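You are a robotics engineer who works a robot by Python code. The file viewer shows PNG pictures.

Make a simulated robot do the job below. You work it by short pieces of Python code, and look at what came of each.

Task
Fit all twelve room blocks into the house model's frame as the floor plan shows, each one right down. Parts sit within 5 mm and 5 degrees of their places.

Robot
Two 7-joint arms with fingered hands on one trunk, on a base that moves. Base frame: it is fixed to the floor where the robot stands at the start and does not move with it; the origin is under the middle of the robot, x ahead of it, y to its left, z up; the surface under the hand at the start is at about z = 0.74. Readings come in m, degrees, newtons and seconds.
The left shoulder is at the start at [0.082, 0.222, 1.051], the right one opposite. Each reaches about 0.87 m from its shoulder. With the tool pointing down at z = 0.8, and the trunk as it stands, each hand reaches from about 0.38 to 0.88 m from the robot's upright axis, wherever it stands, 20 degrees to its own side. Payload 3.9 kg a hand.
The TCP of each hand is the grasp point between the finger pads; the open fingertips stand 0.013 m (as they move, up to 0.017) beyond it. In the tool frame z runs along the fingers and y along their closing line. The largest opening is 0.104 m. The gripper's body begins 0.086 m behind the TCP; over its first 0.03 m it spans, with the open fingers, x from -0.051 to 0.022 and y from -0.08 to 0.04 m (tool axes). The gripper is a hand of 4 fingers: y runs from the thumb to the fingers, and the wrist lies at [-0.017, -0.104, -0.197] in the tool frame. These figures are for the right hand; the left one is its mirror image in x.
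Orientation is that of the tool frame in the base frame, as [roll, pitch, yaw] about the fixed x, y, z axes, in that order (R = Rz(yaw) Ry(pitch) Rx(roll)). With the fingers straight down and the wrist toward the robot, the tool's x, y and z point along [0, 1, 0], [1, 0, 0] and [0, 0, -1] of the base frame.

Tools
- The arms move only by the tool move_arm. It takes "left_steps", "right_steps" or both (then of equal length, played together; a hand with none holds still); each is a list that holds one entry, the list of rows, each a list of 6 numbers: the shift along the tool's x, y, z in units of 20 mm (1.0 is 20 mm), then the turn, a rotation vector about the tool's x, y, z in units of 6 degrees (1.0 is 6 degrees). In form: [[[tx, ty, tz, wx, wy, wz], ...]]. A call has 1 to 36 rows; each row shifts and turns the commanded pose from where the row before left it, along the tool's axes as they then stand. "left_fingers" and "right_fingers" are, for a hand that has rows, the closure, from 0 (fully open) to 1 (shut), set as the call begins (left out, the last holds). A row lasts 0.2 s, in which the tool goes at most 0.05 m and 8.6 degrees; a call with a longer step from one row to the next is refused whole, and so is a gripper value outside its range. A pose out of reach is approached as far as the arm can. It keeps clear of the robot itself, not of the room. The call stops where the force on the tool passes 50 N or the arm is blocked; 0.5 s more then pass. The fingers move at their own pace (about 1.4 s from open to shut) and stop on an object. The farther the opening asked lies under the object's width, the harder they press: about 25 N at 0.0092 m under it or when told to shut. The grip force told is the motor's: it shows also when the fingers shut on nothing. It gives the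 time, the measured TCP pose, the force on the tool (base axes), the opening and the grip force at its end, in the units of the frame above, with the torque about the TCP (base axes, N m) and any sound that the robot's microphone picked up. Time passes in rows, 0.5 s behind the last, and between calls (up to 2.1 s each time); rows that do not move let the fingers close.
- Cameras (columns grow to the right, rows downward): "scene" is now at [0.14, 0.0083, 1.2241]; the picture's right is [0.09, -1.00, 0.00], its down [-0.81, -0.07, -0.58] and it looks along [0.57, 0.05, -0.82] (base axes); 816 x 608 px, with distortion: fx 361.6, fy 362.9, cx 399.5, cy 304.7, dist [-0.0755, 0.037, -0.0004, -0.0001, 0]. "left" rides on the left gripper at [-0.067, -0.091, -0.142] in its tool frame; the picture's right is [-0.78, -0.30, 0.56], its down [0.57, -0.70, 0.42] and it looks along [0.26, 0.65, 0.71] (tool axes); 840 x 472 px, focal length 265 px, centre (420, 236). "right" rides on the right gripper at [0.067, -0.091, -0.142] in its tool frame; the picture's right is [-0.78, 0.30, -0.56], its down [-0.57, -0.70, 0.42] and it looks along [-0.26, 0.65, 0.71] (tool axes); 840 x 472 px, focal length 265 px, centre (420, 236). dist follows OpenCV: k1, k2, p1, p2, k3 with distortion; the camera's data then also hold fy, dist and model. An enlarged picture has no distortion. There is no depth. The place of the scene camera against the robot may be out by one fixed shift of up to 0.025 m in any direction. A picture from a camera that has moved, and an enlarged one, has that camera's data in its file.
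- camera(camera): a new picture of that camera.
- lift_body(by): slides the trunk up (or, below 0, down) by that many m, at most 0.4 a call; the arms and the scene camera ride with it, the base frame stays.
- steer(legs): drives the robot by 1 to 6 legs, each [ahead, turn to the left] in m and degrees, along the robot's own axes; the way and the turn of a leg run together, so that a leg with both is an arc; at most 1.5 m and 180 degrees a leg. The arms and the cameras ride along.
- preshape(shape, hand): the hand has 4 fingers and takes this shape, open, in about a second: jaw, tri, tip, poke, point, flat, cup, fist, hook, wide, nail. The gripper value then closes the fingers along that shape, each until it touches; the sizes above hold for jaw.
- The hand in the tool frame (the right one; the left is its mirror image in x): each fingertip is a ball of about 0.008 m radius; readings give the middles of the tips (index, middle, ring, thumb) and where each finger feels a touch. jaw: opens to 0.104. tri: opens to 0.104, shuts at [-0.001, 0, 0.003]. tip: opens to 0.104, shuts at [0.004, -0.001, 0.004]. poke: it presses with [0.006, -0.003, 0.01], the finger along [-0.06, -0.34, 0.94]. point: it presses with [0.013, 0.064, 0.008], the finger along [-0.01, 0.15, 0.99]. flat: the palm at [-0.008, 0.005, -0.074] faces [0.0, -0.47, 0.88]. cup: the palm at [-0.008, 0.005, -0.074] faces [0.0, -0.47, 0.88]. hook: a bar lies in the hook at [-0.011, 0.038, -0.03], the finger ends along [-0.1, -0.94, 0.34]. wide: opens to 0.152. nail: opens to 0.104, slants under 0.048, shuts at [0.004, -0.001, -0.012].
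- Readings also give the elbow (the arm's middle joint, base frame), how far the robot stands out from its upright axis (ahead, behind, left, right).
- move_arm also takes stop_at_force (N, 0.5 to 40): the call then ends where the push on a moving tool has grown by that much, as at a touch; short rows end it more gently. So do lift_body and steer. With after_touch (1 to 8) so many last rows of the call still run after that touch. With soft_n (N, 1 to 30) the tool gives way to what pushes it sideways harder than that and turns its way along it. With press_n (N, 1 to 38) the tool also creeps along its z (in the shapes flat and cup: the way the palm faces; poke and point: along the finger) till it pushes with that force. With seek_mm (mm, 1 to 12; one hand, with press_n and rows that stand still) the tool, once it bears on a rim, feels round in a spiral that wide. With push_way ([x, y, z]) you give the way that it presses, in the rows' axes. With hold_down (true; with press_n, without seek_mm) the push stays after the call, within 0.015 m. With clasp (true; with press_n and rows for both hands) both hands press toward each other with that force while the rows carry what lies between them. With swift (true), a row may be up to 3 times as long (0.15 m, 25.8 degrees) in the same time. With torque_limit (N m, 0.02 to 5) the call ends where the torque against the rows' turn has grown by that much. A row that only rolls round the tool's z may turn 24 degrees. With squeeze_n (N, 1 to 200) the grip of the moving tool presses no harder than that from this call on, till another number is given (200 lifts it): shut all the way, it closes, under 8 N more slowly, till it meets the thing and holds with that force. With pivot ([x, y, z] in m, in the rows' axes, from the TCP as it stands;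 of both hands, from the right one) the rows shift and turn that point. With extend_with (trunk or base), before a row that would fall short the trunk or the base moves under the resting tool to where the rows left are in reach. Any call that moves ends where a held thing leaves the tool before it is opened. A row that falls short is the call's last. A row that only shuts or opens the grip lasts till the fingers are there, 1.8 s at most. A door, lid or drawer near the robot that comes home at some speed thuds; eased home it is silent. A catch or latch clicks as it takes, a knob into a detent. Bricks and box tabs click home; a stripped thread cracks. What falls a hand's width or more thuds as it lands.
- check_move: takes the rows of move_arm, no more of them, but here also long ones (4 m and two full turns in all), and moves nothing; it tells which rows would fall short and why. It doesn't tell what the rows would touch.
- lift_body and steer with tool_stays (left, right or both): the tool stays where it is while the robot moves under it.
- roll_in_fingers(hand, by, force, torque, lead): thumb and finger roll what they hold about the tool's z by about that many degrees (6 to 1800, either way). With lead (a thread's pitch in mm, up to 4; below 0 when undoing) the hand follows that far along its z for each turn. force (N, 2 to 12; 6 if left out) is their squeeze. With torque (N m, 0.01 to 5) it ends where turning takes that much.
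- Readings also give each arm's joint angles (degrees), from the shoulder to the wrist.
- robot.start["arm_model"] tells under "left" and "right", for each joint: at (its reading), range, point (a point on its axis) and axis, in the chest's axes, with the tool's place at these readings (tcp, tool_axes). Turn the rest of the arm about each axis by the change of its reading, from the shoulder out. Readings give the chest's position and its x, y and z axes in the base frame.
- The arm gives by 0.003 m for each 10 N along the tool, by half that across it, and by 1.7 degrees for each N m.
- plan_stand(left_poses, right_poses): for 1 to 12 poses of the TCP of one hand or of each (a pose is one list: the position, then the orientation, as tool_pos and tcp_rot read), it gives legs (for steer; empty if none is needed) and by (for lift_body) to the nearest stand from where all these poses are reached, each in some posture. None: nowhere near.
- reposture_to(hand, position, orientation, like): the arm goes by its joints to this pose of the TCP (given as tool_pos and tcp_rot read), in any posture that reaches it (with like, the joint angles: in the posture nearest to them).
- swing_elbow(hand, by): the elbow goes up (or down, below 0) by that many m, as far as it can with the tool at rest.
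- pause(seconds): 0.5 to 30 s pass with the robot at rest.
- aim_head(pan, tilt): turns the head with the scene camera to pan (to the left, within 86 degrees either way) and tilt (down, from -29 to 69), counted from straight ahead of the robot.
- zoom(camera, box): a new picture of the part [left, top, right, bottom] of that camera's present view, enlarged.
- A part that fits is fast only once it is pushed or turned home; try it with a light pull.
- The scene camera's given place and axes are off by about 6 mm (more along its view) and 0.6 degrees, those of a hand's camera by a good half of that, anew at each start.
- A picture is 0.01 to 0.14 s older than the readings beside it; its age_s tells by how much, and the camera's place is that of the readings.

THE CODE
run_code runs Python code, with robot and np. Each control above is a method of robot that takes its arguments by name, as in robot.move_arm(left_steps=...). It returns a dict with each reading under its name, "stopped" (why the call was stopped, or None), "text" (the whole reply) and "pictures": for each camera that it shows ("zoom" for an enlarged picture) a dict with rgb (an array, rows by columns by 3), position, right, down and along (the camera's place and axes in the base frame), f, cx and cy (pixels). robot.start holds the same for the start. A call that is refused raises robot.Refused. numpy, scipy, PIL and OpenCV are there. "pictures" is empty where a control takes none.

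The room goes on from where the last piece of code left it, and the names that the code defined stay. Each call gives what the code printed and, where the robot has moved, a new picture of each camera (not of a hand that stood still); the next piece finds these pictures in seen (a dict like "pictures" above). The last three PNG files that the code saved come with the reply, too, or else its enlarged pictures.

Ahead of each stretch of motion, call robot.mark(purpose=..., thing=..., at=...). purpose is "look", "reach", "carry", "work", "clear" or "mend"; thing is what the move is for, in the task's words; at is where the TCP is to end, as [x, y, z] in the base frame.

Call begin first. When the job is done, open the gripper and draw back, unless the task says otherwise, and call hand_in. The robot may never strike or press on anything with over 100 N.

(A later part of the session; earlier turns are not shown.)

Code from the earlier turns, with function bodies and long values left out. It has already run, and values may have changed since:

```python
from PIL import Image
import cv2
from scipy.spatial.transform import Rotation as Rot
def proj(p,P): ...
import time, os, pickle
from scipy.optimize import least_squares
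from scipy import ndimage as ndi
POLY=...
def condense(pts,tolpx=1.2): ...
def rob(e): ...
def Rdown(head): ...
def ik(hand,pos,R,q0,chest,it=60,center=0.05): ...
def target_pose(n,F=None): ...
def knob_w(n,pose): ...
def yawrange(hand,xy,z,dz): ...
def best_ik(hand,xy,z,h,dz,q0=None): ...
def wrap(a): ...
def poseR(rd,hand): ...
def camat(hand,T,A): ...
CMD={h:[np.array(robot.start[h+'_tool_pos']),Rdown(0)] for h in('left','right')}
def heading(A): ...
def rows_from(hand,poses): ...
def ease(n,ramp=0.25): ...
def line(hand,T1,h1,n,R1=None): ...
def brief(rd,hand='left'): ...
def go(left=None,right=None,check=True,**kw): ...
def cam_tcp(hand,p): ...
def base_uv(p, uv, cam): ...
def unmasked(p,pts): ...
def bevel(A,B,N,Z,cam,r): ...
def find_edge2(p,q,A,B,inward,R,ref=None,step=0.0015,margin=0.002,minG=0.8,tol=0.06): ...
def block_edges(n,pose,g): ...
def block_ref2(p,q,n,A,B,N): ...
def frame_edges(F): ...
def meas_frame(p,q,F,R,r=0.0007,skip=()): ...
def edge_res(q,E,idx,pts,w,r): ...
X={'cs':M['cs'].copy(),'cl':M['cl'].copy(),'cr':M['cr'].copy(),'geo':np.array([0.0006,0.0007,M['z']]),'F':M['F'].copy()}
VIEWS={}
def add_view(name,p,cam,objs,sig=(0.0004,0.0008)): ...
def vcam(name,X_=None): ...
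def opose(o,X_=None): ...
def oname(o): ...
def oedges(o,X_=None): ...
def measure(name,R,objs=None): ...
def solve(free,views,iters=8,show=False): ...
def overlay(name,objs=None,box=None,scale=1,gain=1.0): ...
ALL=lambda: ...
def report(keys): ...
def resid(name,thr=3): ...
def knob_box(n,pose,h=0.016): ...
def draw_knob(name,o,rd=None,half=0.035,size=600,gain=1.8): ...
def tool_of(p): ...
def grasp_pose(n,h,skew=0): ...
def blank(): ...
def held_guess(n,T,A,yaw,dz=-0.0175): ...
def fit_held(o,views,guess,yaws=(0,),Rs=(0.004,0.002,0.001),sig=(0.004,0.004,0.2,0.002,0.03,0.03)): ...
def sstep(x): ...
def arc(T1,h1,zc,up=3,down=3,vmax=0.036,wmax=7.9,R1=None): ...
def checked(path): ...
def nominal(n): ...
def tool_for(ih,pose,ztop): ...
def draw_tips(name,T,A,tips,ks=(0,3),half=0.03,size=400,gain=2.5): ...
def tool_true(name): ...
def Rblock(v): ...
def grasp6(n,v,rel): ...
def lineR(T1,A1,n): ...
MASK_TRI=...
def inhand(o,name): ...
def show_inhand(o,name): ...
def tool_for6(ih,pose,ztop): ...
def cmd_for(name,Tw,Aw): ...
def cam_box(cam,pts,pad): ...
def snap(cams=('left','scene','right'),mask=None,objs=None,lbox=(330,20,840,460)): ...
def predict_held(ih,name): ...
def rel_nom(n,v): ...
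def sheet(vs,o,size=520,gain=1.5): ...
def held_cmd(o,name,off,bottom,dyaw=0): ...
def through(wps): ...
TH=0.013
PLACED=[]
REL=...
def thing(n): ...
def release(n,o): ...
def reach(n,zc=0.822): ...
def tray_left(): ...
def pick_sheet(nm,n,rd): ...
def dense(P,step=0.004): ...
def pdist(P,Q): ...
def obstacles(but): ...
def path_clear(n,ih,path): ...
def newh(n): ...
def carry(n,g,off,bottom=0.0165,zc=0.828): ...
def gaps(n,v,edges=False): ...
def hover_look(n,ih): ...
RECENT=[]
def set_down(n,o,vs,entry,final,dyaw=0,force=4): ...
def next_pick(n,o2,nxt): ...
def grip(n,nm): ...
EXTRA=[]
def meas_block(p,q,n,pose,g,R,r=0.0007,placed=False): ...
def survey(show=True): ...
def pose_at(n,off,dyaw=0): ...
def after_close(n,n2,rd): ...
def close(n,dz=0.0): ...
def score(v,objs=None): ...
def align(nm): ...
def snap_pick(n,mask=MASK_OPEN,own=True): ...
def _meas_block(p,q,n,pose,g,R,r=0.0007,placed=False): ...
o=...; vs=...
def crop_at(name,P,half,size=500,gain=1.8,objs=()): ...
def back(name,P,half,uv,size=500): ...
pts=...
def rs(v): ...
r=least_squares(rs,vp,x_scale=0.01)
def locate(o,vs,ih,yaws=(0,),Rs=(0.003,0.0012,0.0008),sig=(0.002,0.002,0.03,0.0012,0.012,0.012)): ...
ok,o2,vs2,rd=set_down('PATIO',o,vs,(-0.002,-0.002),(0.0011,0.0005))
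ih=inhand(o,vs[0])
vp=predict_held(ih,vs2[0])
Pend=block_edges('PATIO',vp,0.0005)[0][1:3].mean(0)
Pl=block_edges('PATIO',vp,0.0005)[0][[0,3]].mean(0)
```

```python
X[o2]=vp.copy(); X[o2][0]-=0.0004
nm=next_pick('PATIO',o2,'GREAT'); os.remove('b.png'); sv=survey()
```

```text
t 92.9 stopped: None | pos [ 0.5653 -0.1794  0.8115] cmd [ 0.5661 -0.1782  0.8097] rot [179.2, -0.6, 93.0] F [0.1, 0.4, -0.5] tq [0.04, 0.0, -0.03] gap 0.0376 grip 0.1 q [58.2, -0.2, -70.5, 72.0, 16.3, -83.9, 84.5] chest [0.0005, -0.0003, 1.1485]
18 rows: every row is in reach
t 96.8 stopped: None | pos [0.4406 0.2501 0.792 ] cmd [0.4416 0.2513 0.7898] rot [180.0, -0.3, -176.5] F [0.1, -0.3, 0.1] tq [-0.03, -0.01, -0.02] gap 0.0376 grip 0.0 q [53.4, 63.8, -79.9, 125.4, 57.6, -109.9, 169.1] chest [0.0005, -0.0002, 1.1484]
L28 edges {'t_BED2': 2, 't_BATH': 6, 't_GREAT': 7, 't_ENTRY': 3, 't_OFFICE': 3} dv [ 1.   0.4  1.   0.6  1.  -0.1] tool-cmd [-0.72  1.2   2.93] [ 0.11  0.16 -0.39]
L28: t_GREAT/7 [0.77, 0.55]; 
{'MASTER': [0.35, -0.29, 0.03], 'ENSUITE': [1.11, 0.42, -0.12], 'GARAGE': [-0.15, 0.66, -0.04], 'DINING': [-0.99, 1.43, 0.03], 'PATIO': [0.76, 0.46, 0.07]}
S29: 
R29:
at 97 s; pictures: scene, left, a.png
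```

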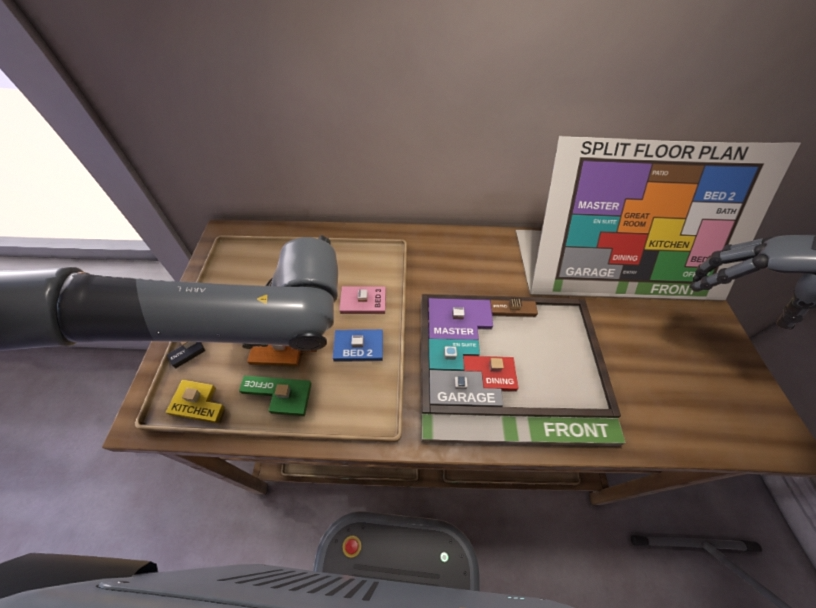

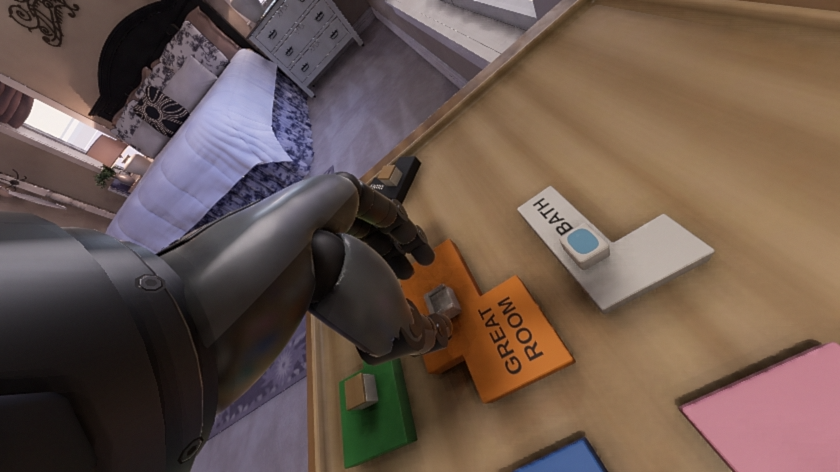

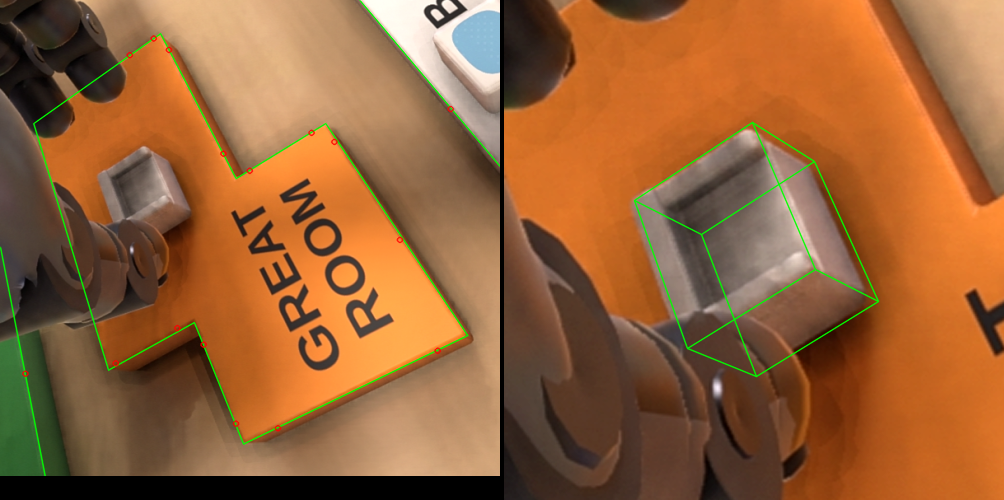

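```python
SQ=[10]
def close(n,dz=0.0):
    rd=go(left=[(CMD['left'][0]+[0,0,dz],CMD['left'][1])]*3,left_fingers=1.0,squeeze_n=SQ[0]); print(rd['left_fingertips'],rd.get('left_touch'),rd.get('left_mean force'))
    return after_close(n,snap_pick(n,MASK_TRI,own=False),rd)
def precheck(n,nm):
    G,AG=grasp6(n,opose('t_'+n),REL[n]); Tg,Ag=cmd_for(nm,G,AG); keep=CMD['left']
    CMD['left']=[Tg,Ag]; p=arc(np.r_[knob_w(n,nominal(n)),0.805],wrap(np.degrees(X['F'][2])+REL[n]),0.828); CMD['left']=keep
    return checked([(Tg,Ag)]+p[:35])
def fetch(n,nm,off,**kw):
    blank()
    if not precheck(n,nm): return None,None,None
    g=grip(n,nm)
    if g and g['ok']:
        rd=carry(n,g,off,**kw)
        if rd and not rd['stopped']:
            o,vs=hover_look(n,g['ih']); os.remove('n.png'); return g,o,vs
    elif g: overlay(g['view'],[g['o']],scale=700,gain=1.6).save('a.png')
    return g,None,None
GZ=0.0153; SQ[0]=12; OFF=np.array([-0.0013,-0.0008,0.0012])
for off in((-0.0003,-0.003),(0.0009,0.0006)): print(off,gaps('GREAT',pose_at('GREAT',off)))
g,o,vs=fetch('GREAT',nm,(-0.0003,-0.0035),bottom=0.019)
```

```text
(-0.0003, -0.003) {'MASTER': 1.65, 'PATIO': 1.98, 'ENSUITE': 4.34, 'DINING': 1.64}
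(0.0009, 0.0006) {'MASTER': 0.06, 'PATIO': 0.78, 'ENSUITE': 0.74, 'DINING': 2.84}
34 rows: every row is in reach
t 97.9 stopped: None | pos [0.4386 0.2496 0.7719] cmd [0.4415 0.2501 0.7706] rot [179.9, 0.0, -176.0] F [-0.1, 0.6, 0.0] tq [0.03, -0.02, -0.03] gap 0.0376 grip 0.1 q [52.0, 61.9, -81.4, 122.9, 55.2, -108.5, 169.8] chest [0.0006, -0.0002, 1.1484]
t 99.8 stopped: None | pos [0.4387 0.2495 0.772 ] cmd [0.4415 0.2501 0.7706] rot [179.9, 0.1, -176.1] F [-0.8, 0.3, -0.6] tq [0.01, -0.03, -0.01] gap 0.0158 grip 12.1 q [52.0, 61.9, -81.4, 123.0, 55.2, -108.5, 169.8] chest [0.0005, -0.0002, 1.1484]
[[-0.0075, 0.0138, 0.0035], [0.0103, 0.0134, 0.0036], [0.0298, -0.0081, -0.0603], [0.0009, -0.0168, 0.0016]] [[-0.0085, 0.0088, 0.0052], [0.0091, 0.0087, 0.0032], None, [0.0003, -0.0119, 0.0025]] [-0.07, 0.02, 0.37]
L30 edges {'t_BATH': 6, 't_ENTRY': 5, 't_BED2': 2, 't_OFFICE': 4} dv [-0.3 -0.4  0.7  0.6 -0.3 -2. ] tool-cmd [-0.58  1.19  1.27] [ 0.29  0.02 -0.37]
L30: 
h_GREAT_24 knob base in tool [ 0.99 -0.25 14.24] rel yaw 89.68 tilt in tool [-0.55  0.02] world tilt [0.11 0.4 ]
grip ok
clear (np.float64(0.005576420328247678), 'MASTER', 32)
33 rows: every row is in reach
t 106.7 stopped: None | pos [ 0.5073 -0.1784  0.809 ] cmd [ 0.5099 -0.1774  0.8056] rot [-179.9, 0.2, 4.1] F [-0.6, -0.2, -0.1] tq [0.01, 0.01, -0.03] gap 0.0159 grip 12.1 q [90.3, 21.5, -99.8, 86.5, 100.1, -26.5, -9.6] chest [0.0006, -0.0005, 1.1488]
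[[-0.0075, 0.0138, 0.0035], [0.0103, 0.0143, 0.0041], [0.0308, -0.0045, -0.0646], [0.0009, -0.0168, 0.0016]] [[-0.008, 0.0086, 0.0041], [0.0091, 0.0095, 0.0034], None, [-0.0009, -0.0111, 0.0018]]
h_GREAT_25 off nominal (mm,mm,deg) [-3.34 -2.4  -0.65] bottom over floor 21.07 sd [0.09 0.07 1.43 0.12 2.   3.04] edges [6, 7, 6]
h_GREAT_25 knob base in tool [ 0.75 -1.41 13.82] rel yaw 89.15 tilt in tool [-1.01  0.23] world tilt [ 0.29 -0.73]
tool-cmd [-4.11 -1.12  2.84] [-0.01  0.26 -0.13]
L31: p_ENSUITE/4 [0.63, 0.66]; p_DINING/4 [0.62, 0.64]; 
S31: p_DINING/0 [-0.14, 0.87]; h_GREAT_25/7 [-0.61, -0.41]; 
R31: p_PATIO/1 [0.66, 0.54]; 
{'MASTER': [0.45, -0.29, -0.01], 'ENSUITE': [1.2, 0.49, -0.15], 'GARAGE': [-0.1, 0.78, -0.03], 'DINING': [-0.97, 1.37, -0.09], 'PATIO': [0.77, 0.53, 0.07]}
now [-3.31 -2.39 -0.67] gaps {'MASTER': 2.91, 'PATIO': 4.69, 'ENSUITE': 3.35, 'DINING': -1.27}
at 107 s; pictures: scene, left, a.png
```

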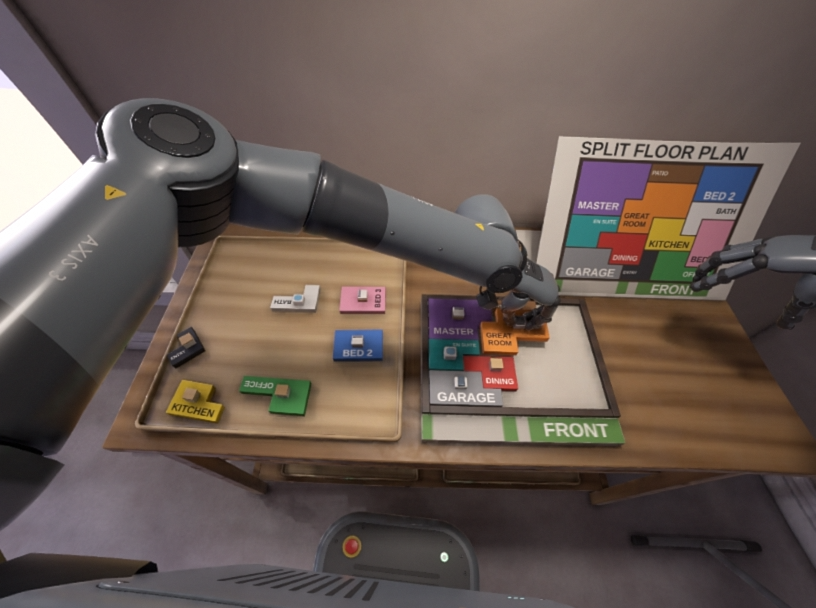

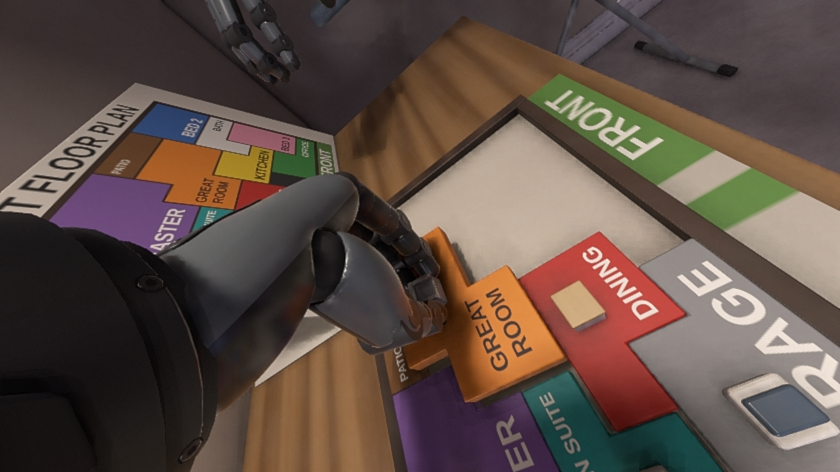

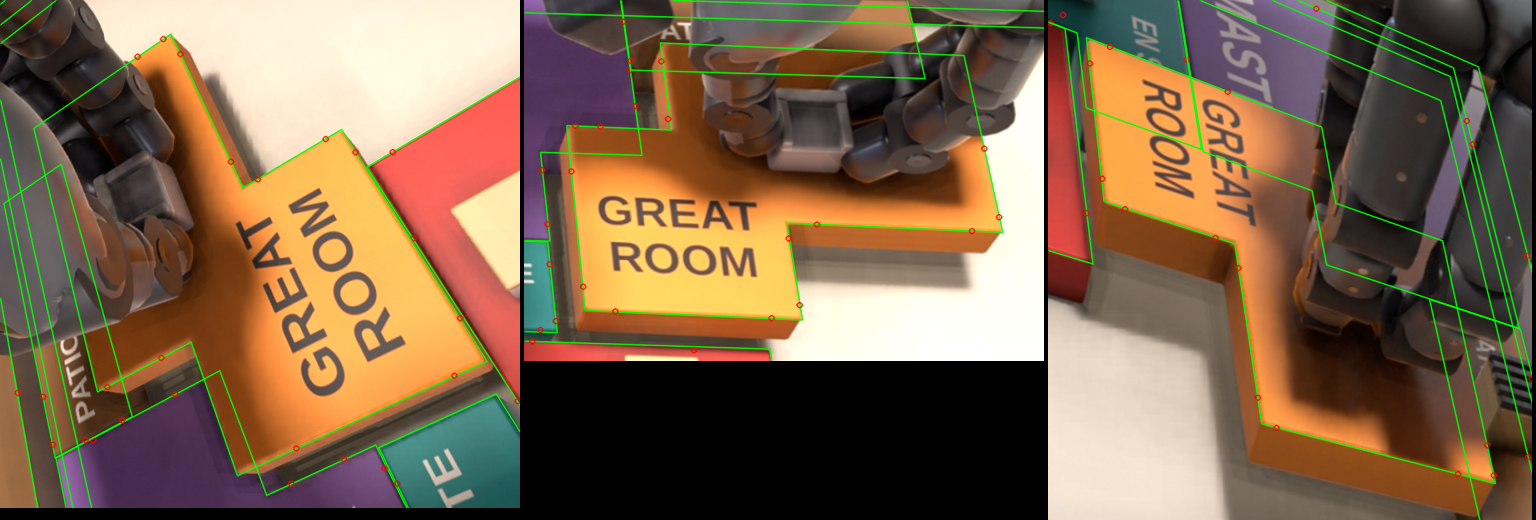

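```python
ok,o2,vs2,rd=set_down('GREAT',o,vs,(-0.0001,-0.0022),(0.001,0.0007))
OFF=np.array([-0.002,-0.0005,0.002])
if ok:
    nm=next_pick('GREAT',o2,'BED2'); sv=survey()
```

```text
t 109.5 stopped: stopped in row 10 (left hand): the force on the tool changed by as much as was asked; the commanded pose now lies on the row's line, as far along as the tool got | pos [ 0.5141 -0.1756  0.7867] cmd [ 0.5143 -0.1739  0.7837] rot [180.0, 0.7, 4.5] F [-2.9, -1.8, 0.4] tq [-0.01, -0.01, -0.01] gap 0.0159 grip 12.1 q [88.3, 20.2, -100.1, 83.3, 102.0, -26.2, -12.7] chest [-0.0009, -0.0001, 1.1463]
[[-0.0075, 0.0138, 0.0035], [0.0103, 0.0143, 0.0041], [0.0308, -0.0045, -0.0646], [0.0009, -0.0168, 0.0016]] [[-0.0076, 0.0085, 0.0046], [0.0079, 0.0086, 0.0039], None, [-0.0008, -0.0108, 0.0017]]
h_GREAT_26 off nominal (mm,mm,deg) [1.61 0.64 0.11] bottom over floor -0.03 sd [0.1  0.08 1.84 0.12 2.1  3.19] edges [6, 7, 6]
h_GREAT_26 knob base in tool [ 0.14 -1.   13.75] rel yaw 89.39 tilt in tool [-0.95  0.2 ] world tilt [ 0.17 -0.08]
tool-cmd [-2.91 -0.71  3.5 ] [ 0.19  0.14 -0.27]
L32: p_ENSUITE/1 [0.76, 0.62]; p_DINING/4 [0.52, 0.45]; 
S32: 
R32: 
{'MASTER': [0.52, -0.34, -0.01], 'ENSUITE': [1.26, 0.53, -0.11], 'GARAGE': [-0.07, 0.8, -0.05], 'DINING': [-0.92, 1.37, -0.09], 'PATIO': [0.71, 0.61, 0.1]}
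now [1.64 0.63 0.1 ] gaps {'MASTER': -0.11, 'PATIO': 0.02, 'ENSUITE': 0.86, 'DINING': 3.41}
SEATED -0.05
t 112.0 stopped: None | pos [ 0.514  -0.1752  0.8106] cmd [ 0.5143 -0.1739  0.8105] rot [-180.0, 0.6, 4.7] F [-0.6, 1.4, -0.2] tq [0.01, 0.0, 0.0] gap 0.0377 grip 0.1 q [90.1, 22.1, -98.7, 85.6, 102.2, -27.9, -11.5] chest [-0.0004, 0.0001, 1.1464]
12 rows: every row is in reach
t 114.8 stopped: None | pos [0.4612 0.1078 0.7896] cmd [0.4611 0.1073 0.7885] rot [-179.9, -0.1, 6.8] F [-0.9, -0.3, -0.6] tq [-0.01, 0.01, 0.01] gap 0.0377 grip 0.0 q [82.6, 70.1, -106.6, 120.8, 104.3, -22.7, -34.2] chest [0.0005, 0.0009, 1.1475]
L33 edges {'t_BED2': 4, 't_BED3': 3, 't_OFFICE': 2} dv [ 0.   0.6 -0.1  0.4  0.6 -0.4] tool-cmd [-1.13  1.18  0.33] [-0.08 -0.1  -0.17]
L33: t_BED2/3 [0.6, 0.52]; 
{'MASTER': [0.77, 0.11, -0.04], 'ENSUITE': [1.23, 0.56, -0.05], 'GARAGE': [-0.09, 0.75, -0.05], 'DINING': [-1.01, 1.47, -0.06], 'PATIO': [0.71, 0.64, 0.12], 'GREAT': [1.59, 0.68, 0.04]}
S34: 
R34:
at 115 s; pictures: scene, left, b.png, a.png
```

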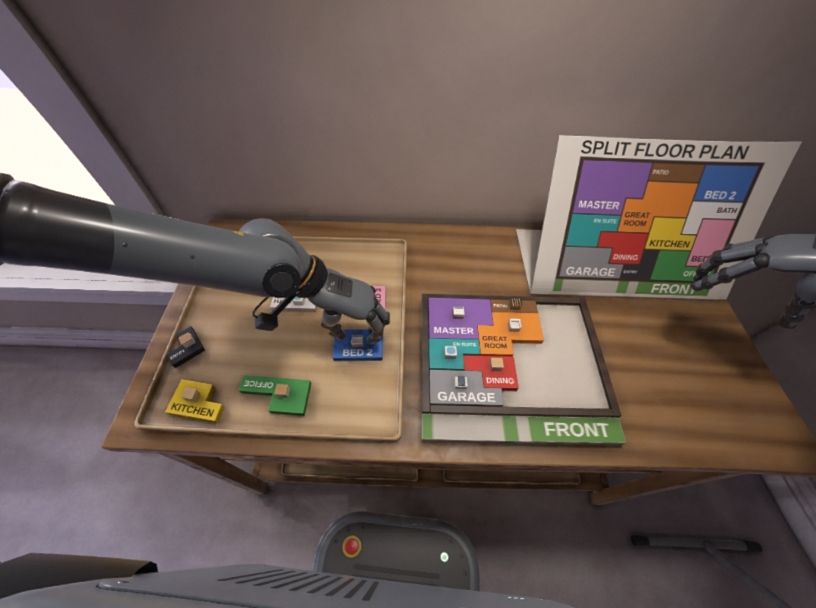

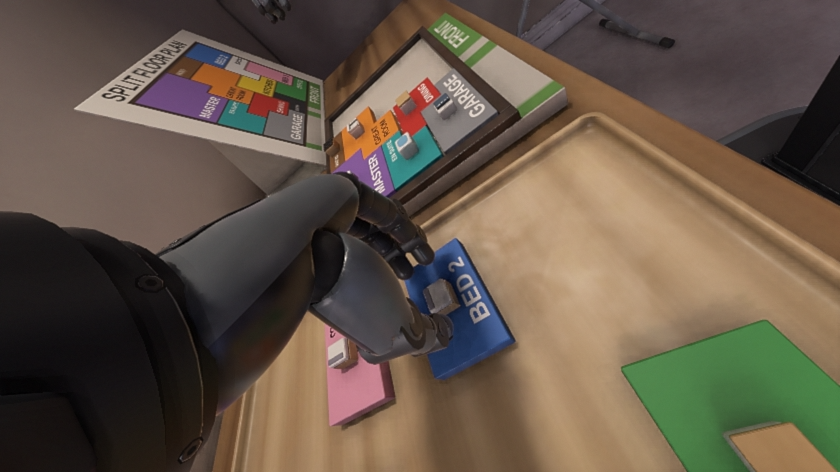

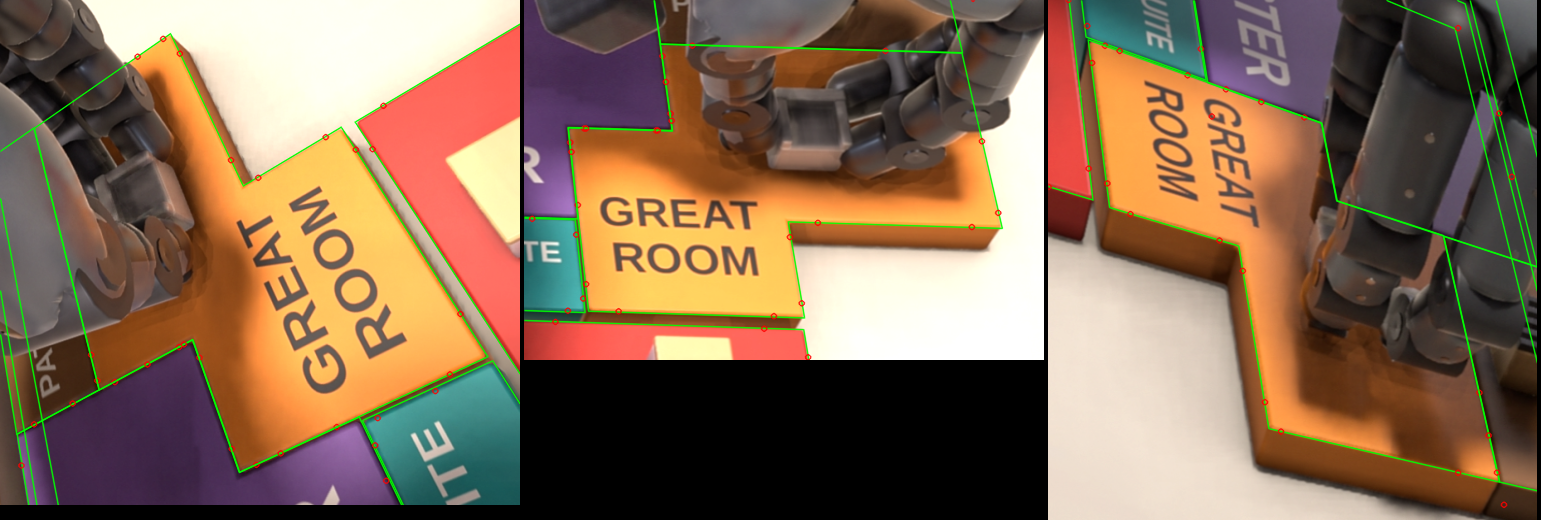

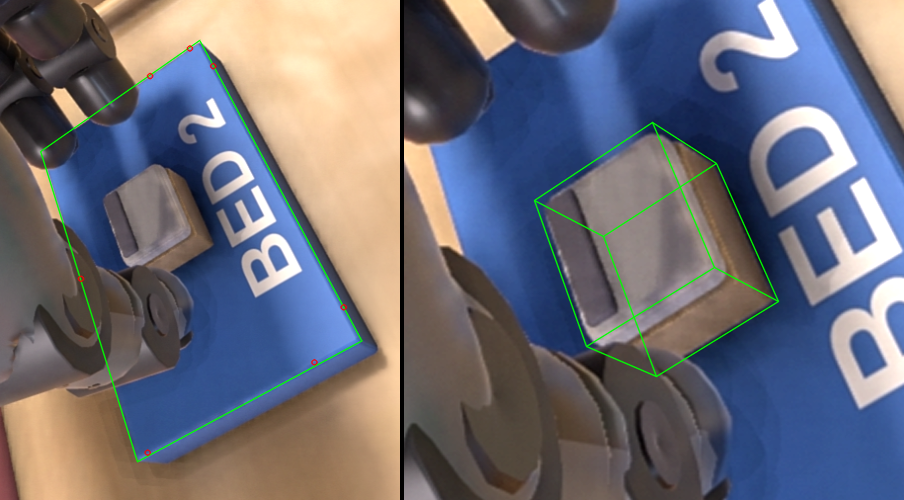

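```python
os.remove('b.png'); os.remove('a.png')
GZ=0.0150; SQ[0]=11; OFF=np.array([-0.0025,-0.0008,0.0012])
for off in((-0.003,0.0004),(0.0008,-0.0003)): print(off,gaps('BED2',pose_at('BED2',off)))
g,o,vs=fetch('BED2',nm,(-0.003,0.0004),bottom=0.017)
```

```text
(-0.003, 0.0004) {'PATIO': 1.18, 'GREAT': 1.26, 'wall0': 4.06, 'wall1': 1.47}
(0.0008, -0.0003) {'PATIO': 1.88, 'GREAT': 1.97, 'wall0': 0.26, 'wall1': 0.77}
20 rows: every row is in reach
t 115.7 stopped: None | pos [0.4603 0.1046 0.775 ] cmd [0.4602 0.1056 0.7729] rot [-179.9, -0.1, 6.8] F [0.5, 0.4, 0.3] tq [0.0, 0.0, 0.01] gap 0.0377 grip 0.1 q [83.4, 68.3, -109.3, 119.9, 104.0, -20.3, -34.0] chest [0.0007, -0.0003, 1.1451]
t 117.6 stopped: None | pos [0.4606 0.1055 0.7725] cmd [0.4602 0.1056 0.7729] rot [180.0, -0.2, 6.8] F [-0.6, 0.7, 0.6] tq [0.02, 0.01, -0.03] gap 0.0127 grip 10.8 q [83.3, 68.2, -109.3, 119.8, 103.9, -20.3, -34.0] chest [0.0004, -0.0, 1.1452]
[[-0.0078, 0.0144, 0.0042], [0.0109, 0.0139, 0.0039], [0.031, -0.0073, -0.0592], [0.0003, -0.0172, 0.0037]] [[-0.0074, 0.009, 0.0033], [0.0091, 0.0091, 0.0039], None, [0.0003, -0.0109, 0.0032]] [0.05, 0.24, 0.29]
L35 edges {'t_BED3': 3, 't_OFFICE': 2} dv [ 0.1 -0.4 -0.3  1.1  0.8  0.8] tool-cmd [-1.31  0.84  0.64] [-0.11 -0.22 -0.33]
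L35: 
h_BED2_27 knob base in tool [ 1.19 -0.59 15.76] rel yaw 90.15 tilt in tool [-0.07  0.71] world tilt [ 0.67 -0.1 ]
grip ok
clear (np.float64(0.003447057356569694), 'PATIO', 18)
19 rows: every row is in reach
t 121.9 stopped: None | pos [ 0.5478 -0.272   0.8058] cmd [ 0.5493 -0.2703  0.8051] rot [-179.8, 0.0, 3.5] F [0.3, 0.7, -0.5] tq [0.03, 0.02, 0.0] gap 0.0142 grip 11.4 q [85.6, -4.1, -86.3, 46.4, 108.0, -41.4, -29.8] chest [0.0018, -0.0006, 1.1458]
[[-0.0078, 0.0144, 0.0042], [0.0109, 0.0139, 0.0039], [0.0301, -0.0047, -0.0639], [0.0003, -0.0172, 0.0037]] [[-0.0081, 0.0088, 0.0046], [0.0092, 0.01, 0.0039], None, [-0.0003, -0.0111, 0.0034]]
h_BED2_28 off nominal (mm,mm,deg) [-3.36  0.75  0.1 ] bottom over floor 16.87 sd [0.13 0.11 3.02 0.17 3.57 4.78] edges [4, 3, 2]
h_BED2_28 knob base in tool [ 0.94 -0.92 14.99] rel yaw 90.54 tilt in tool [0.51 1.29] world tilt [1.39 0.59]
tool-cmd [-2.61 -0.82  0.3 ] [ 0.13 -0.   -0.28]
L36: p_DINING/1 [0.59, 0.36]; p_GREAT/2 [-0.59, -0.62]; 
S36: 
R36: p_DINING/0 [0.83, 0.82]; 
{'MASTER': [0.85, 0.24, -0.04], 'ENSUITE': [1.25, 0.61, -0.04], 'GARAGE': [-0.09, 0.83, -0.02], 'DINING': [-1.03, 1.57, -0.03], 'PATIO': [0.81, 0.74, 0.14], 'GREAT': [1.63, 0.76, 0.01]}
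now [-3.3   0.79  0.13] gaps {'PATIO': 0.89, 'GREAT': 0.96, 'wall0': 4.26, 'wall1': 1.8}
at 122 s; pictures: scene, left, a.png
```

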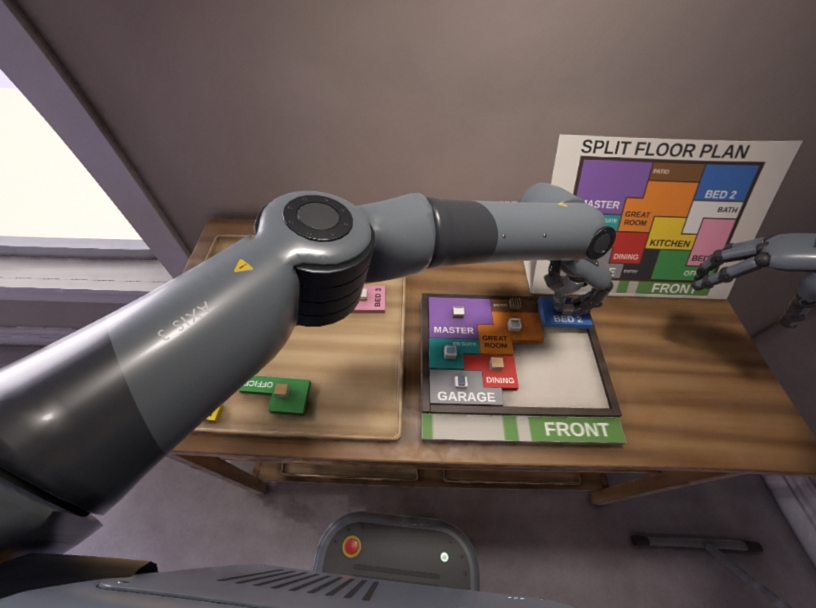

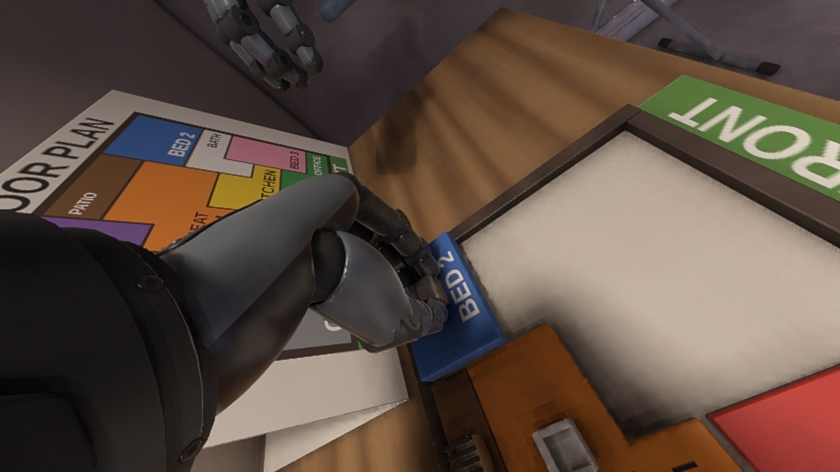

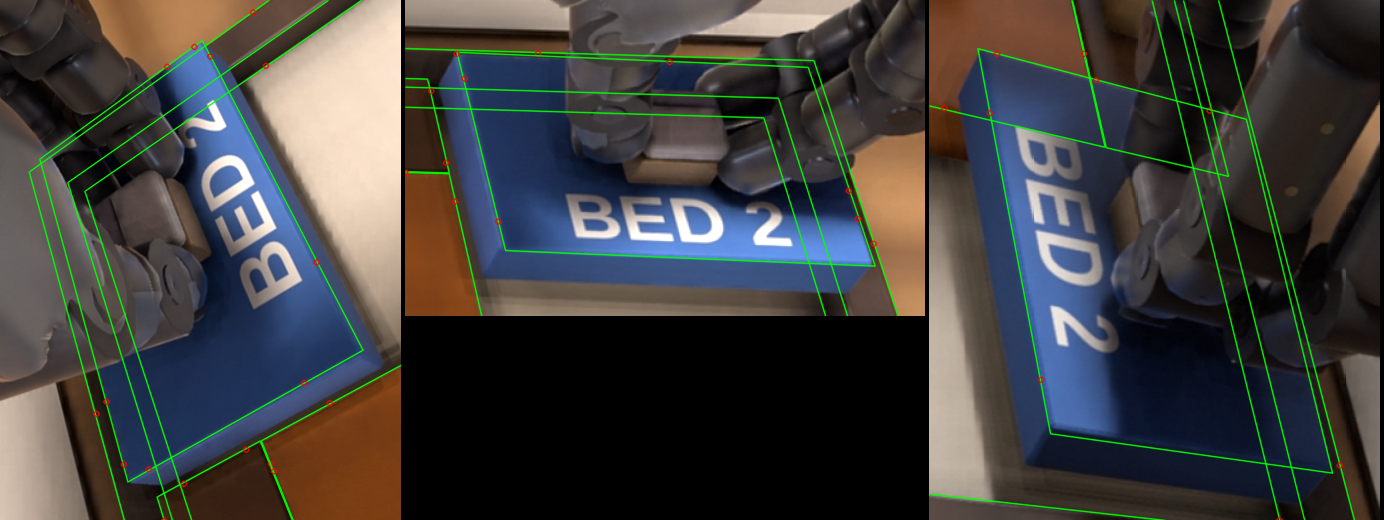

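```python
def set_down(n,o,vs,entry,final,dyaw=0,force=4,entry2=None):
    ih=inhand(o,vs[0]); v=vs[0]; b0=X[o][3]-TH-X['F'][7]; e2=entry if entry2 is None else entry2
    slide=np.linalg.norm(np.array(final)-e2)>0.0008
    wp=[(*held_cmd(o,v,entry,max(b0-0.0015,0.0152),dyaw),2),(*held_cmd(o,v,entry,0.0115,dyaw),1),(*held_cmd(o,v,e2,0.0095,dyaw),1),(*held_cmd(o,v,e2,0.002,dyaw),2)]
    if slide: wp.append((*held_cmd(o,v,final,0.0012,dyaw),2 if np.linalg.norm(np.array(final)-e2)<0.004 else 3))
    wp.append((*held_cmd(o,v,final,-0.0006,dyaw),2 if not slide else 1))
    robot.mark(purpose='carry',thing=thing(n),at=wp[-1][0].tolist())
    c0=CMD['left'][0].copy()
    rd=go(left=through(wp),stop_at_force=force); print(rd['left_fingertips'],rd.get('left_touch'))
    RECENT[:]=RECENT[-6:]+vs
    o2,vs2=hover_look(n,ih); RECENT.extend(vs2)
    if rd['stopped']:
        T0,A0=tool_true(v); T,A=tool_true(vs2[0]); CMD['left'][0]=np.r_[CMD['left'][0][:2],T[2]-(T0[2]-c0[2])-0.0004]
    b=X[o2][3]-TH-X['F'][7]; cur=rel_nom(n,X[o2])
    ok=abs(b)<0.0008 and np.abs(X[o2][4:]).max()<0.015 and np.abs(cur[:2]-np.array(final)*1000).max()<1.0 and abs(cur[2])<1.0
    print('SEATED' if ok else 'CHECK SEAT',round(b*1000,2)); return ok,o2,vs2,rd
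ok,o2,vs2,rd=set_down('BED2',o,vs,(-0.0025,0.0001),(0.0007,-0.0003),entry2=(-0.0022,0.0007))
OFF=np.array([-0.001,0.0005,0.0012])
if ok:
    nm=next_pick('BED2',o2,'BATH'); sv=survey()
```

```text
t 124.0 stopped: None | pos [ 0.5519 -0.2705  0.7886] cmd [ 0.5532 -0.2707  0.7876] rot [178.8, -0.6, 3.6] F [-0.6, -0.1, -0.3] tq [0.0, 0.01, -0.04] gap 0.0142 grip 11.2 q [83.0, -5.4, -85.3, 43.7, 107.3, -40.0, -33.0] chest [0.0018, -0.0006, 1.1458]
[[-0.0078, 0.0144, 0.0042], [0.0109, 0.0139, 0.0039], [0.0301, -0.0047, -0.0639], [0.0003, -0.0172, 0.0037]] [[-0.0076, 0.0086, 0.004], [0.0096, 0.0095, 0.0037], None, [0.0004, -0.0115, 0.003]]
h_BED2_29 off nominal (mm,mm,deg) [0.92 1.01 0.14] bottom over floor 0.28 sd [0.12 0.13 2.65 0.15 2.92 4.14] edges [4, 4, 3]
h_BED2_29 knob base in tool [ 0.85 -1.86 14.46] rel yaw 90.58 tilt in tool [0.42 1.24] world tilt [-0.13 -0.09]
tool-cmd [-2.27 -0.39  0.66] [ 0.06 -0.01 -0.15]
L37: 
S37: 
R37: p_DINING/0 [0.76, 0.8]; p_GREAT/1 [0.62, 0.62]; p_GREAT/2 [0.59, -0.14]; 
{'MASTER': [0.85, 0.16, -0.01], 'ENSUITE': [1.25, 0.59, -0.03], 'GARAGE': [-0.09, 0.82, -0.01], 'DINING': [-1.06, 1.59, 0.02], 'PATIO': [0.84, 0.63, 0.14], 'GREAT': [1.64, 0.77, 0.03]}
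now [0.94 0.99 0.13] gaps {'PATIO': 0.57, 'GREAT': 0.77, 'wall0': 0.01, 'wall1': 1.99}
CHECK SEAT 0.27
at 124 s; pictures: scene, left, a.png
```

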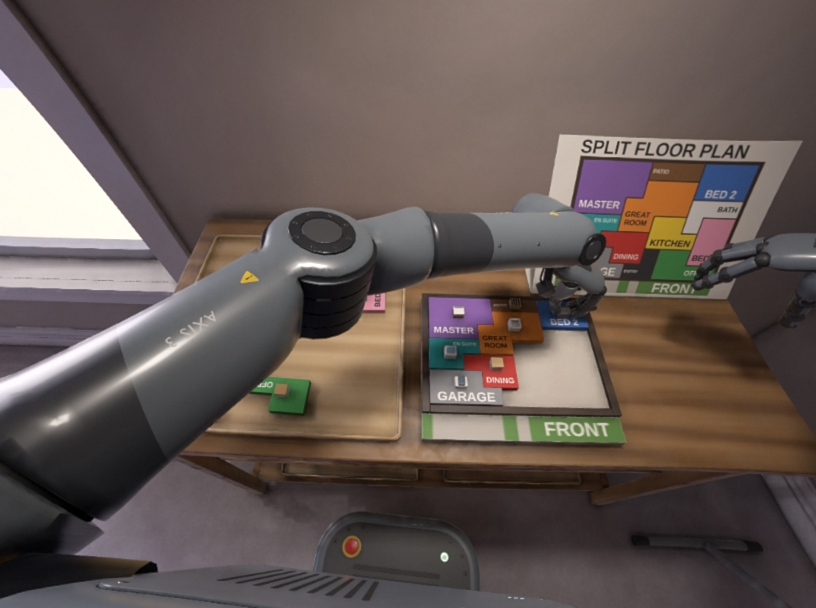

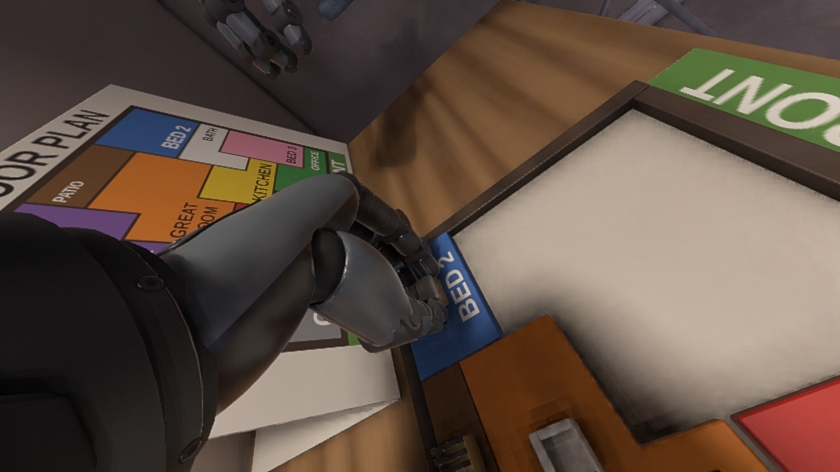

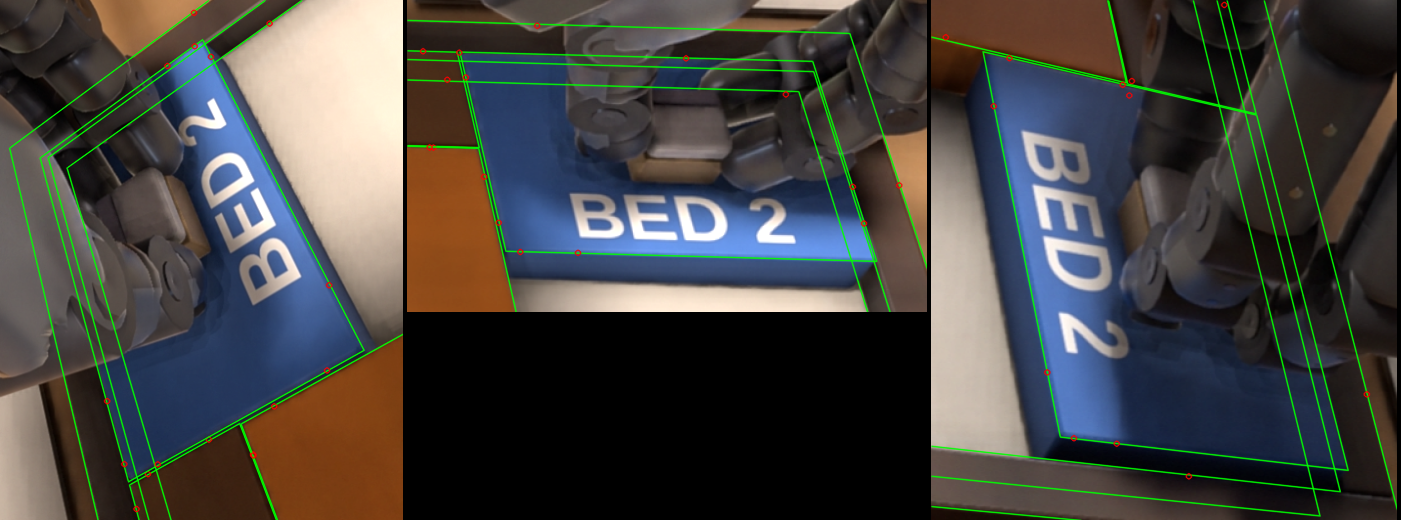

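```python
nm=next_pick('BED2',o2,'BATH'); os.remove('b.png'); sv=survey()
```

```text
t 126.5 stopped: None | pos [ 0.5524 -0.2715  0.8127] cmd [ 0.5532 -0.2707  0.8116] rot [178.8, -0.7, 3.6] F [-0.3, -0.4, -0.8] tq [0.0, -0.03, 0.0] gap 0.0361 grip 0.0 q [85.8, -2.3, -86.5, 48.7, 108.2, -39.6, -29.6] chest [0.0005, -0.0, 1.147]
30 rows: every row is in reach
t 133.0 stopped: None | pos [0.5392 0.239  0.7916] cmd [0.5398 0.2387 0.789 ] rot [179.8, -0.2, -176.4] F [-0.1, 0.0, 0.0] tq [0.01, 0.01, 0.0] gap 0.0363 grip 0.0 q [76.3, 53.8, -97.8, 104.4, 70.4, -97.0, 163.5] chest [-0.0005, -0.0004, 1.1444]
L38 edges {'t_BATH': 5, 't_BED3': 3, 't_OFFICE': 3} dv [-0.5  0.1  0.4 -0.1  0.2 -1. ] tool-cmd [0.09 1.35 0.99] [ 0.19  0.03 -0.36]
L38: t_BATH/5 [0.52, 0.4]; 
{'MASTER': [0.88, 0.37, -0.04], 'ENSUITE': [1.23, 0.87, -0.04], 'GARAGE': [-0.12, 1.02, -0.05], 'DINING': [-1.02, 1.64, -0.05], 'PATIO': [0.82, 0.76, 0.1], 'GREAT': [1.64, 0.9, 0.05], 'BED2': [0.63, 1.09, -0.31]}
S39: F/3 [0.58, 0.59]; F/8 [-0.01, 0.89]; 
R39:
at 133 s; pictures: scene, left, a.png
```

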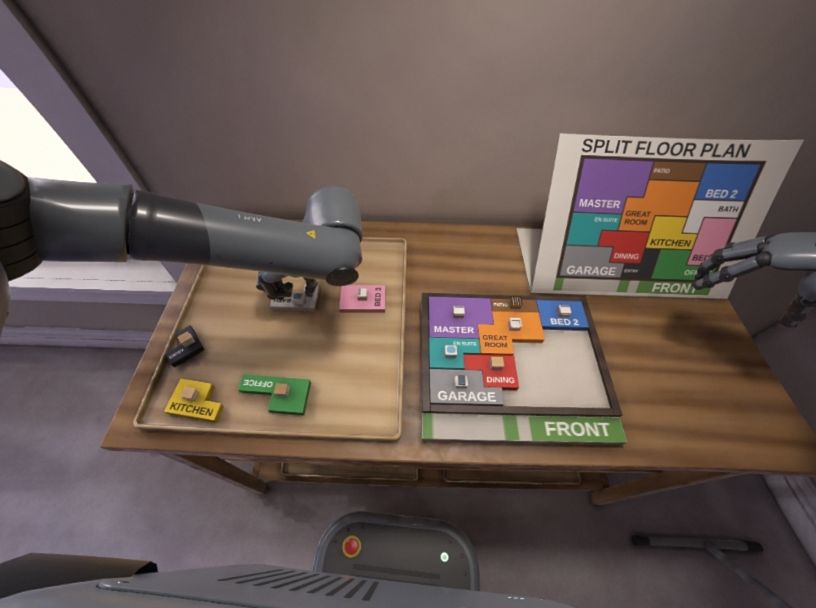

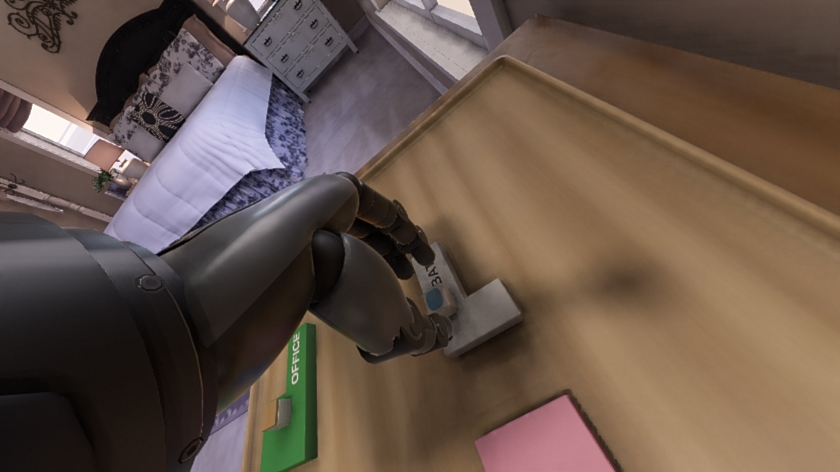

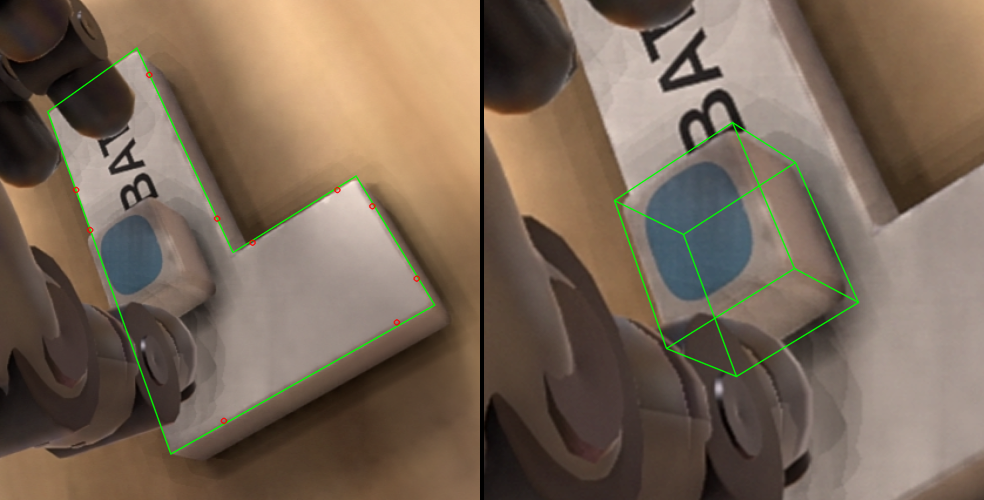

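```python
CELL={}
for n_,P in POLY.items():
    for c_ in range(10):
        for r_ in range(7):
            if cv2.pointPolygonTest(np.array(P,np.float32),(c_+.5,r_+.5),False)>0: CELL[c_,r_]=n_
assert len(CELL)==70
WALLC=[[(c,0) for c in range(10)],[(9,r) for r in range(7)],[(c,6) for c in range(9,-1,-1)],[(0,r) for r in range(6,-1,-1)]]
def meas_frame(p,q,F,R,r=0.0007,skip=()):
    A,B,N,Z=frame_edges(F); sh,a=bevel(A,B,N,Z,q['position'],r); o=[]
    for i in range(12):
        if i in skip or (i<8 and a[i]>0) or (i>=8 and a[i-8]<0.15): continue
        a0,b0=A[i],B[i]
        if not 4<=i<8:
            fr=[CELL[c] not in PLACED+EXTRA for c in WALLC[i%4]]; lab,k=ndi.label(fr)
            if k==0: continue
            j=np.where(lab==1+np.argmax(np.bincount(lab)[1:]))[0]; a0,b0=A[i]+(B[i]-A[i])*j[0]/len(fr),A[i]+(B[i]-A[i])*(j[-1]+1)/len(fr)
        inw=-N[i] if i<8 else -N[i-8]
        pts=find_edge2(p,q,a0+sh[i],b0+sh[i],inw,R,step=0.0025,margin=0.005,minG=1.5)
        if len(pts)<8: continue
        d=np.linalg.norm((a0+b0)/2-q['position']); c=condense(pts,max(0.9,0.00015*q['f']/d))
        if c is None or c[1]<8 or c[1]<0.4*len(pts): continue
        o.append((i,c[0],min(1,c[1]/20)**.5/np.hypot(0.00012/d,0.5/q['f'])))
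    return o
sv=survey()
os.remove('a.png'); EXTRA[:]=['BATH']
GZ=0.0150; SQ[0]=11; OFF=np.array([-0.0028,-0.0008,0.001])
for off in((-0.003,0.0005),(0.0013,-0.0003)): print(off,gaps('BATH',pose_at('BATH',off)))
g,o,vs=fetch('BATH',nm,(-0.003,0.0004),bottom=0.0175)
```

```text
{'MASTER': [0.81, 0.39, -0.03], 'ENSUITE': [1.14, 0.86, -0.03], 'GARAGE': [-0.2, 0.99, -0.03], 'DINING': [-1.08, 1.63, -0.04], 'PATIO': [0.75, 0.8, 0.1], 'GREAT': [1.57, 0.92, 0.07], 'BED2': [0.56, 1.15, -0.33]}
S40: 
R40: 
(-0.003, 0.0005) {'BED2': 4.28, 'GREAT': 1.37, 'wall1': 1.57}
(0.0013, -0.0003) {'BED2': -0.02, 'GREAT': 2.17, 'wall1': 0.77}
34 rows: every row is in reach
t 134.2 stopped: None | pos [0.5384 0.2367 0.7749] cmd [0.5387 0.2378 0.7722] rot [179.8, -0.1, -176.1] F [-0.6, -1.2, -1.0] tq [0.01, 0.02, 0.01] gap 0.0363 grip 0.1 q [75.9, 52.4, -99.3, 102.8, 70.3, -95.5, 164.4] chest [0.0004, 0.0001, 1.1427]
t 135.8 stopped: None | pos [0.5383 0.2367 0.7747] cmd [0.5387 0.2378 0.7722] rot [179.8, -0.1, -176.1] F [0.4, -0.3, -1.3] tq [0.03, 0.01, -0.02] gap 0.0148 grip 11.4 q [75.9, 52.4, -99.3, 102.8, 70.3, -95.5, 164.4] chest [0.0004, 0.0001, 1.1427]
[[-0.0086, 0.0138, 0.0043], [0.0104, 0.0138, 0.0042], [0.0299, -0.0069, -0.0595], [0.0, -0.017, 0.0024]] [[-0.0086, 0.0092, 0.0035], [0.0083, 0.0095, 0.0051], None, [-0.0005, -0.0119, 0.0031]] [-0.16, 0.01, 0.24]
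L41 edges {'t_BED3': 3, 't_OFFICE': 1} dv [-0.1  0.2  0.8  0.3  0.5 -0. ] tool-cmd [0.16 1.32 1.93] [ 0.5   0.09 -0.31]
L41: 
h_BATH_30 knob base in tool [ 2.53 -0.58 16.34] rel yaw 89.29 tilt in tool [-0.59  0.35] world tilt [-0.06  0.6 ]
grip ok
clear (np.float64(0.004140010072265721), 'GREAT', 32)
33 rows: every row is in reach
t 142.8 stopped: None | pos [ 0.4995 -0.2622  0.8081] cmd [ 0.5028 -0.261   0.8065] rot [-179.9, -0.2, 4.5] F [0.0, -0.4, 0.1] tq [-0.04, -0.01, 0.0] gap 0.0125 grip 11.1 q [92.5, 5.6, -98.8, 70.2, 104.6, -28.4, -9.7] chest [0.0001, 0.0006, 1.1484]
[[-0.0083, 0.0145, 0.0049], [0.0102, 0.0152, 0.0034], [0.0297, -0.0038, -0.064], [-0.0006, -0.016, 0.0031]] [[-0.0077, 0.0092, 0.004], [0.0086, 0.0102, 0.0045], None, [0.0005, -0.0097, 0.0033]]
h_BATH_31 off nominal (mm,mm,deg) [-6.    1.15 -1.38] bottom over floor 17.73 sd [0.11 0.09 2.87 0.15 3.76 6.11] edges [4, 5, 4]
h_BATH_31 knob base in tool [ 0.7  -1.18 16.65] rel yaw 88.13 tilt in tool [-0.16  1.16] world tilt [ 1.16 -0.14]
tool-cmd [-3.86 -0.88  1.54] [-0.01 -0.06 -0.22]
L42: 
S42: 
R42: p_DINING/0 [0.89, 0.87]; 
{'MASTER': [0.78, 0.37, -0.02], 'ENSUITE': [1.11, 0.81, -0.01], 'GARAGE': [-0.25, 1.01, 0.01], 'DINING': [-1.12, 1.52, 0.07], 'PATIO': [0.76, 0.86, 0.1], 'GREAT': [1.5, 0.9, 0.06], 'BED2': [0.56, 1.13, -0.32]}
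now [-6.02  1.14 -1.38] gaps {'BED2': 6.92, 'GREAT': 0.73, 'wall1': 1.7}
at 143 s; pictures: scene, left, a.png
```

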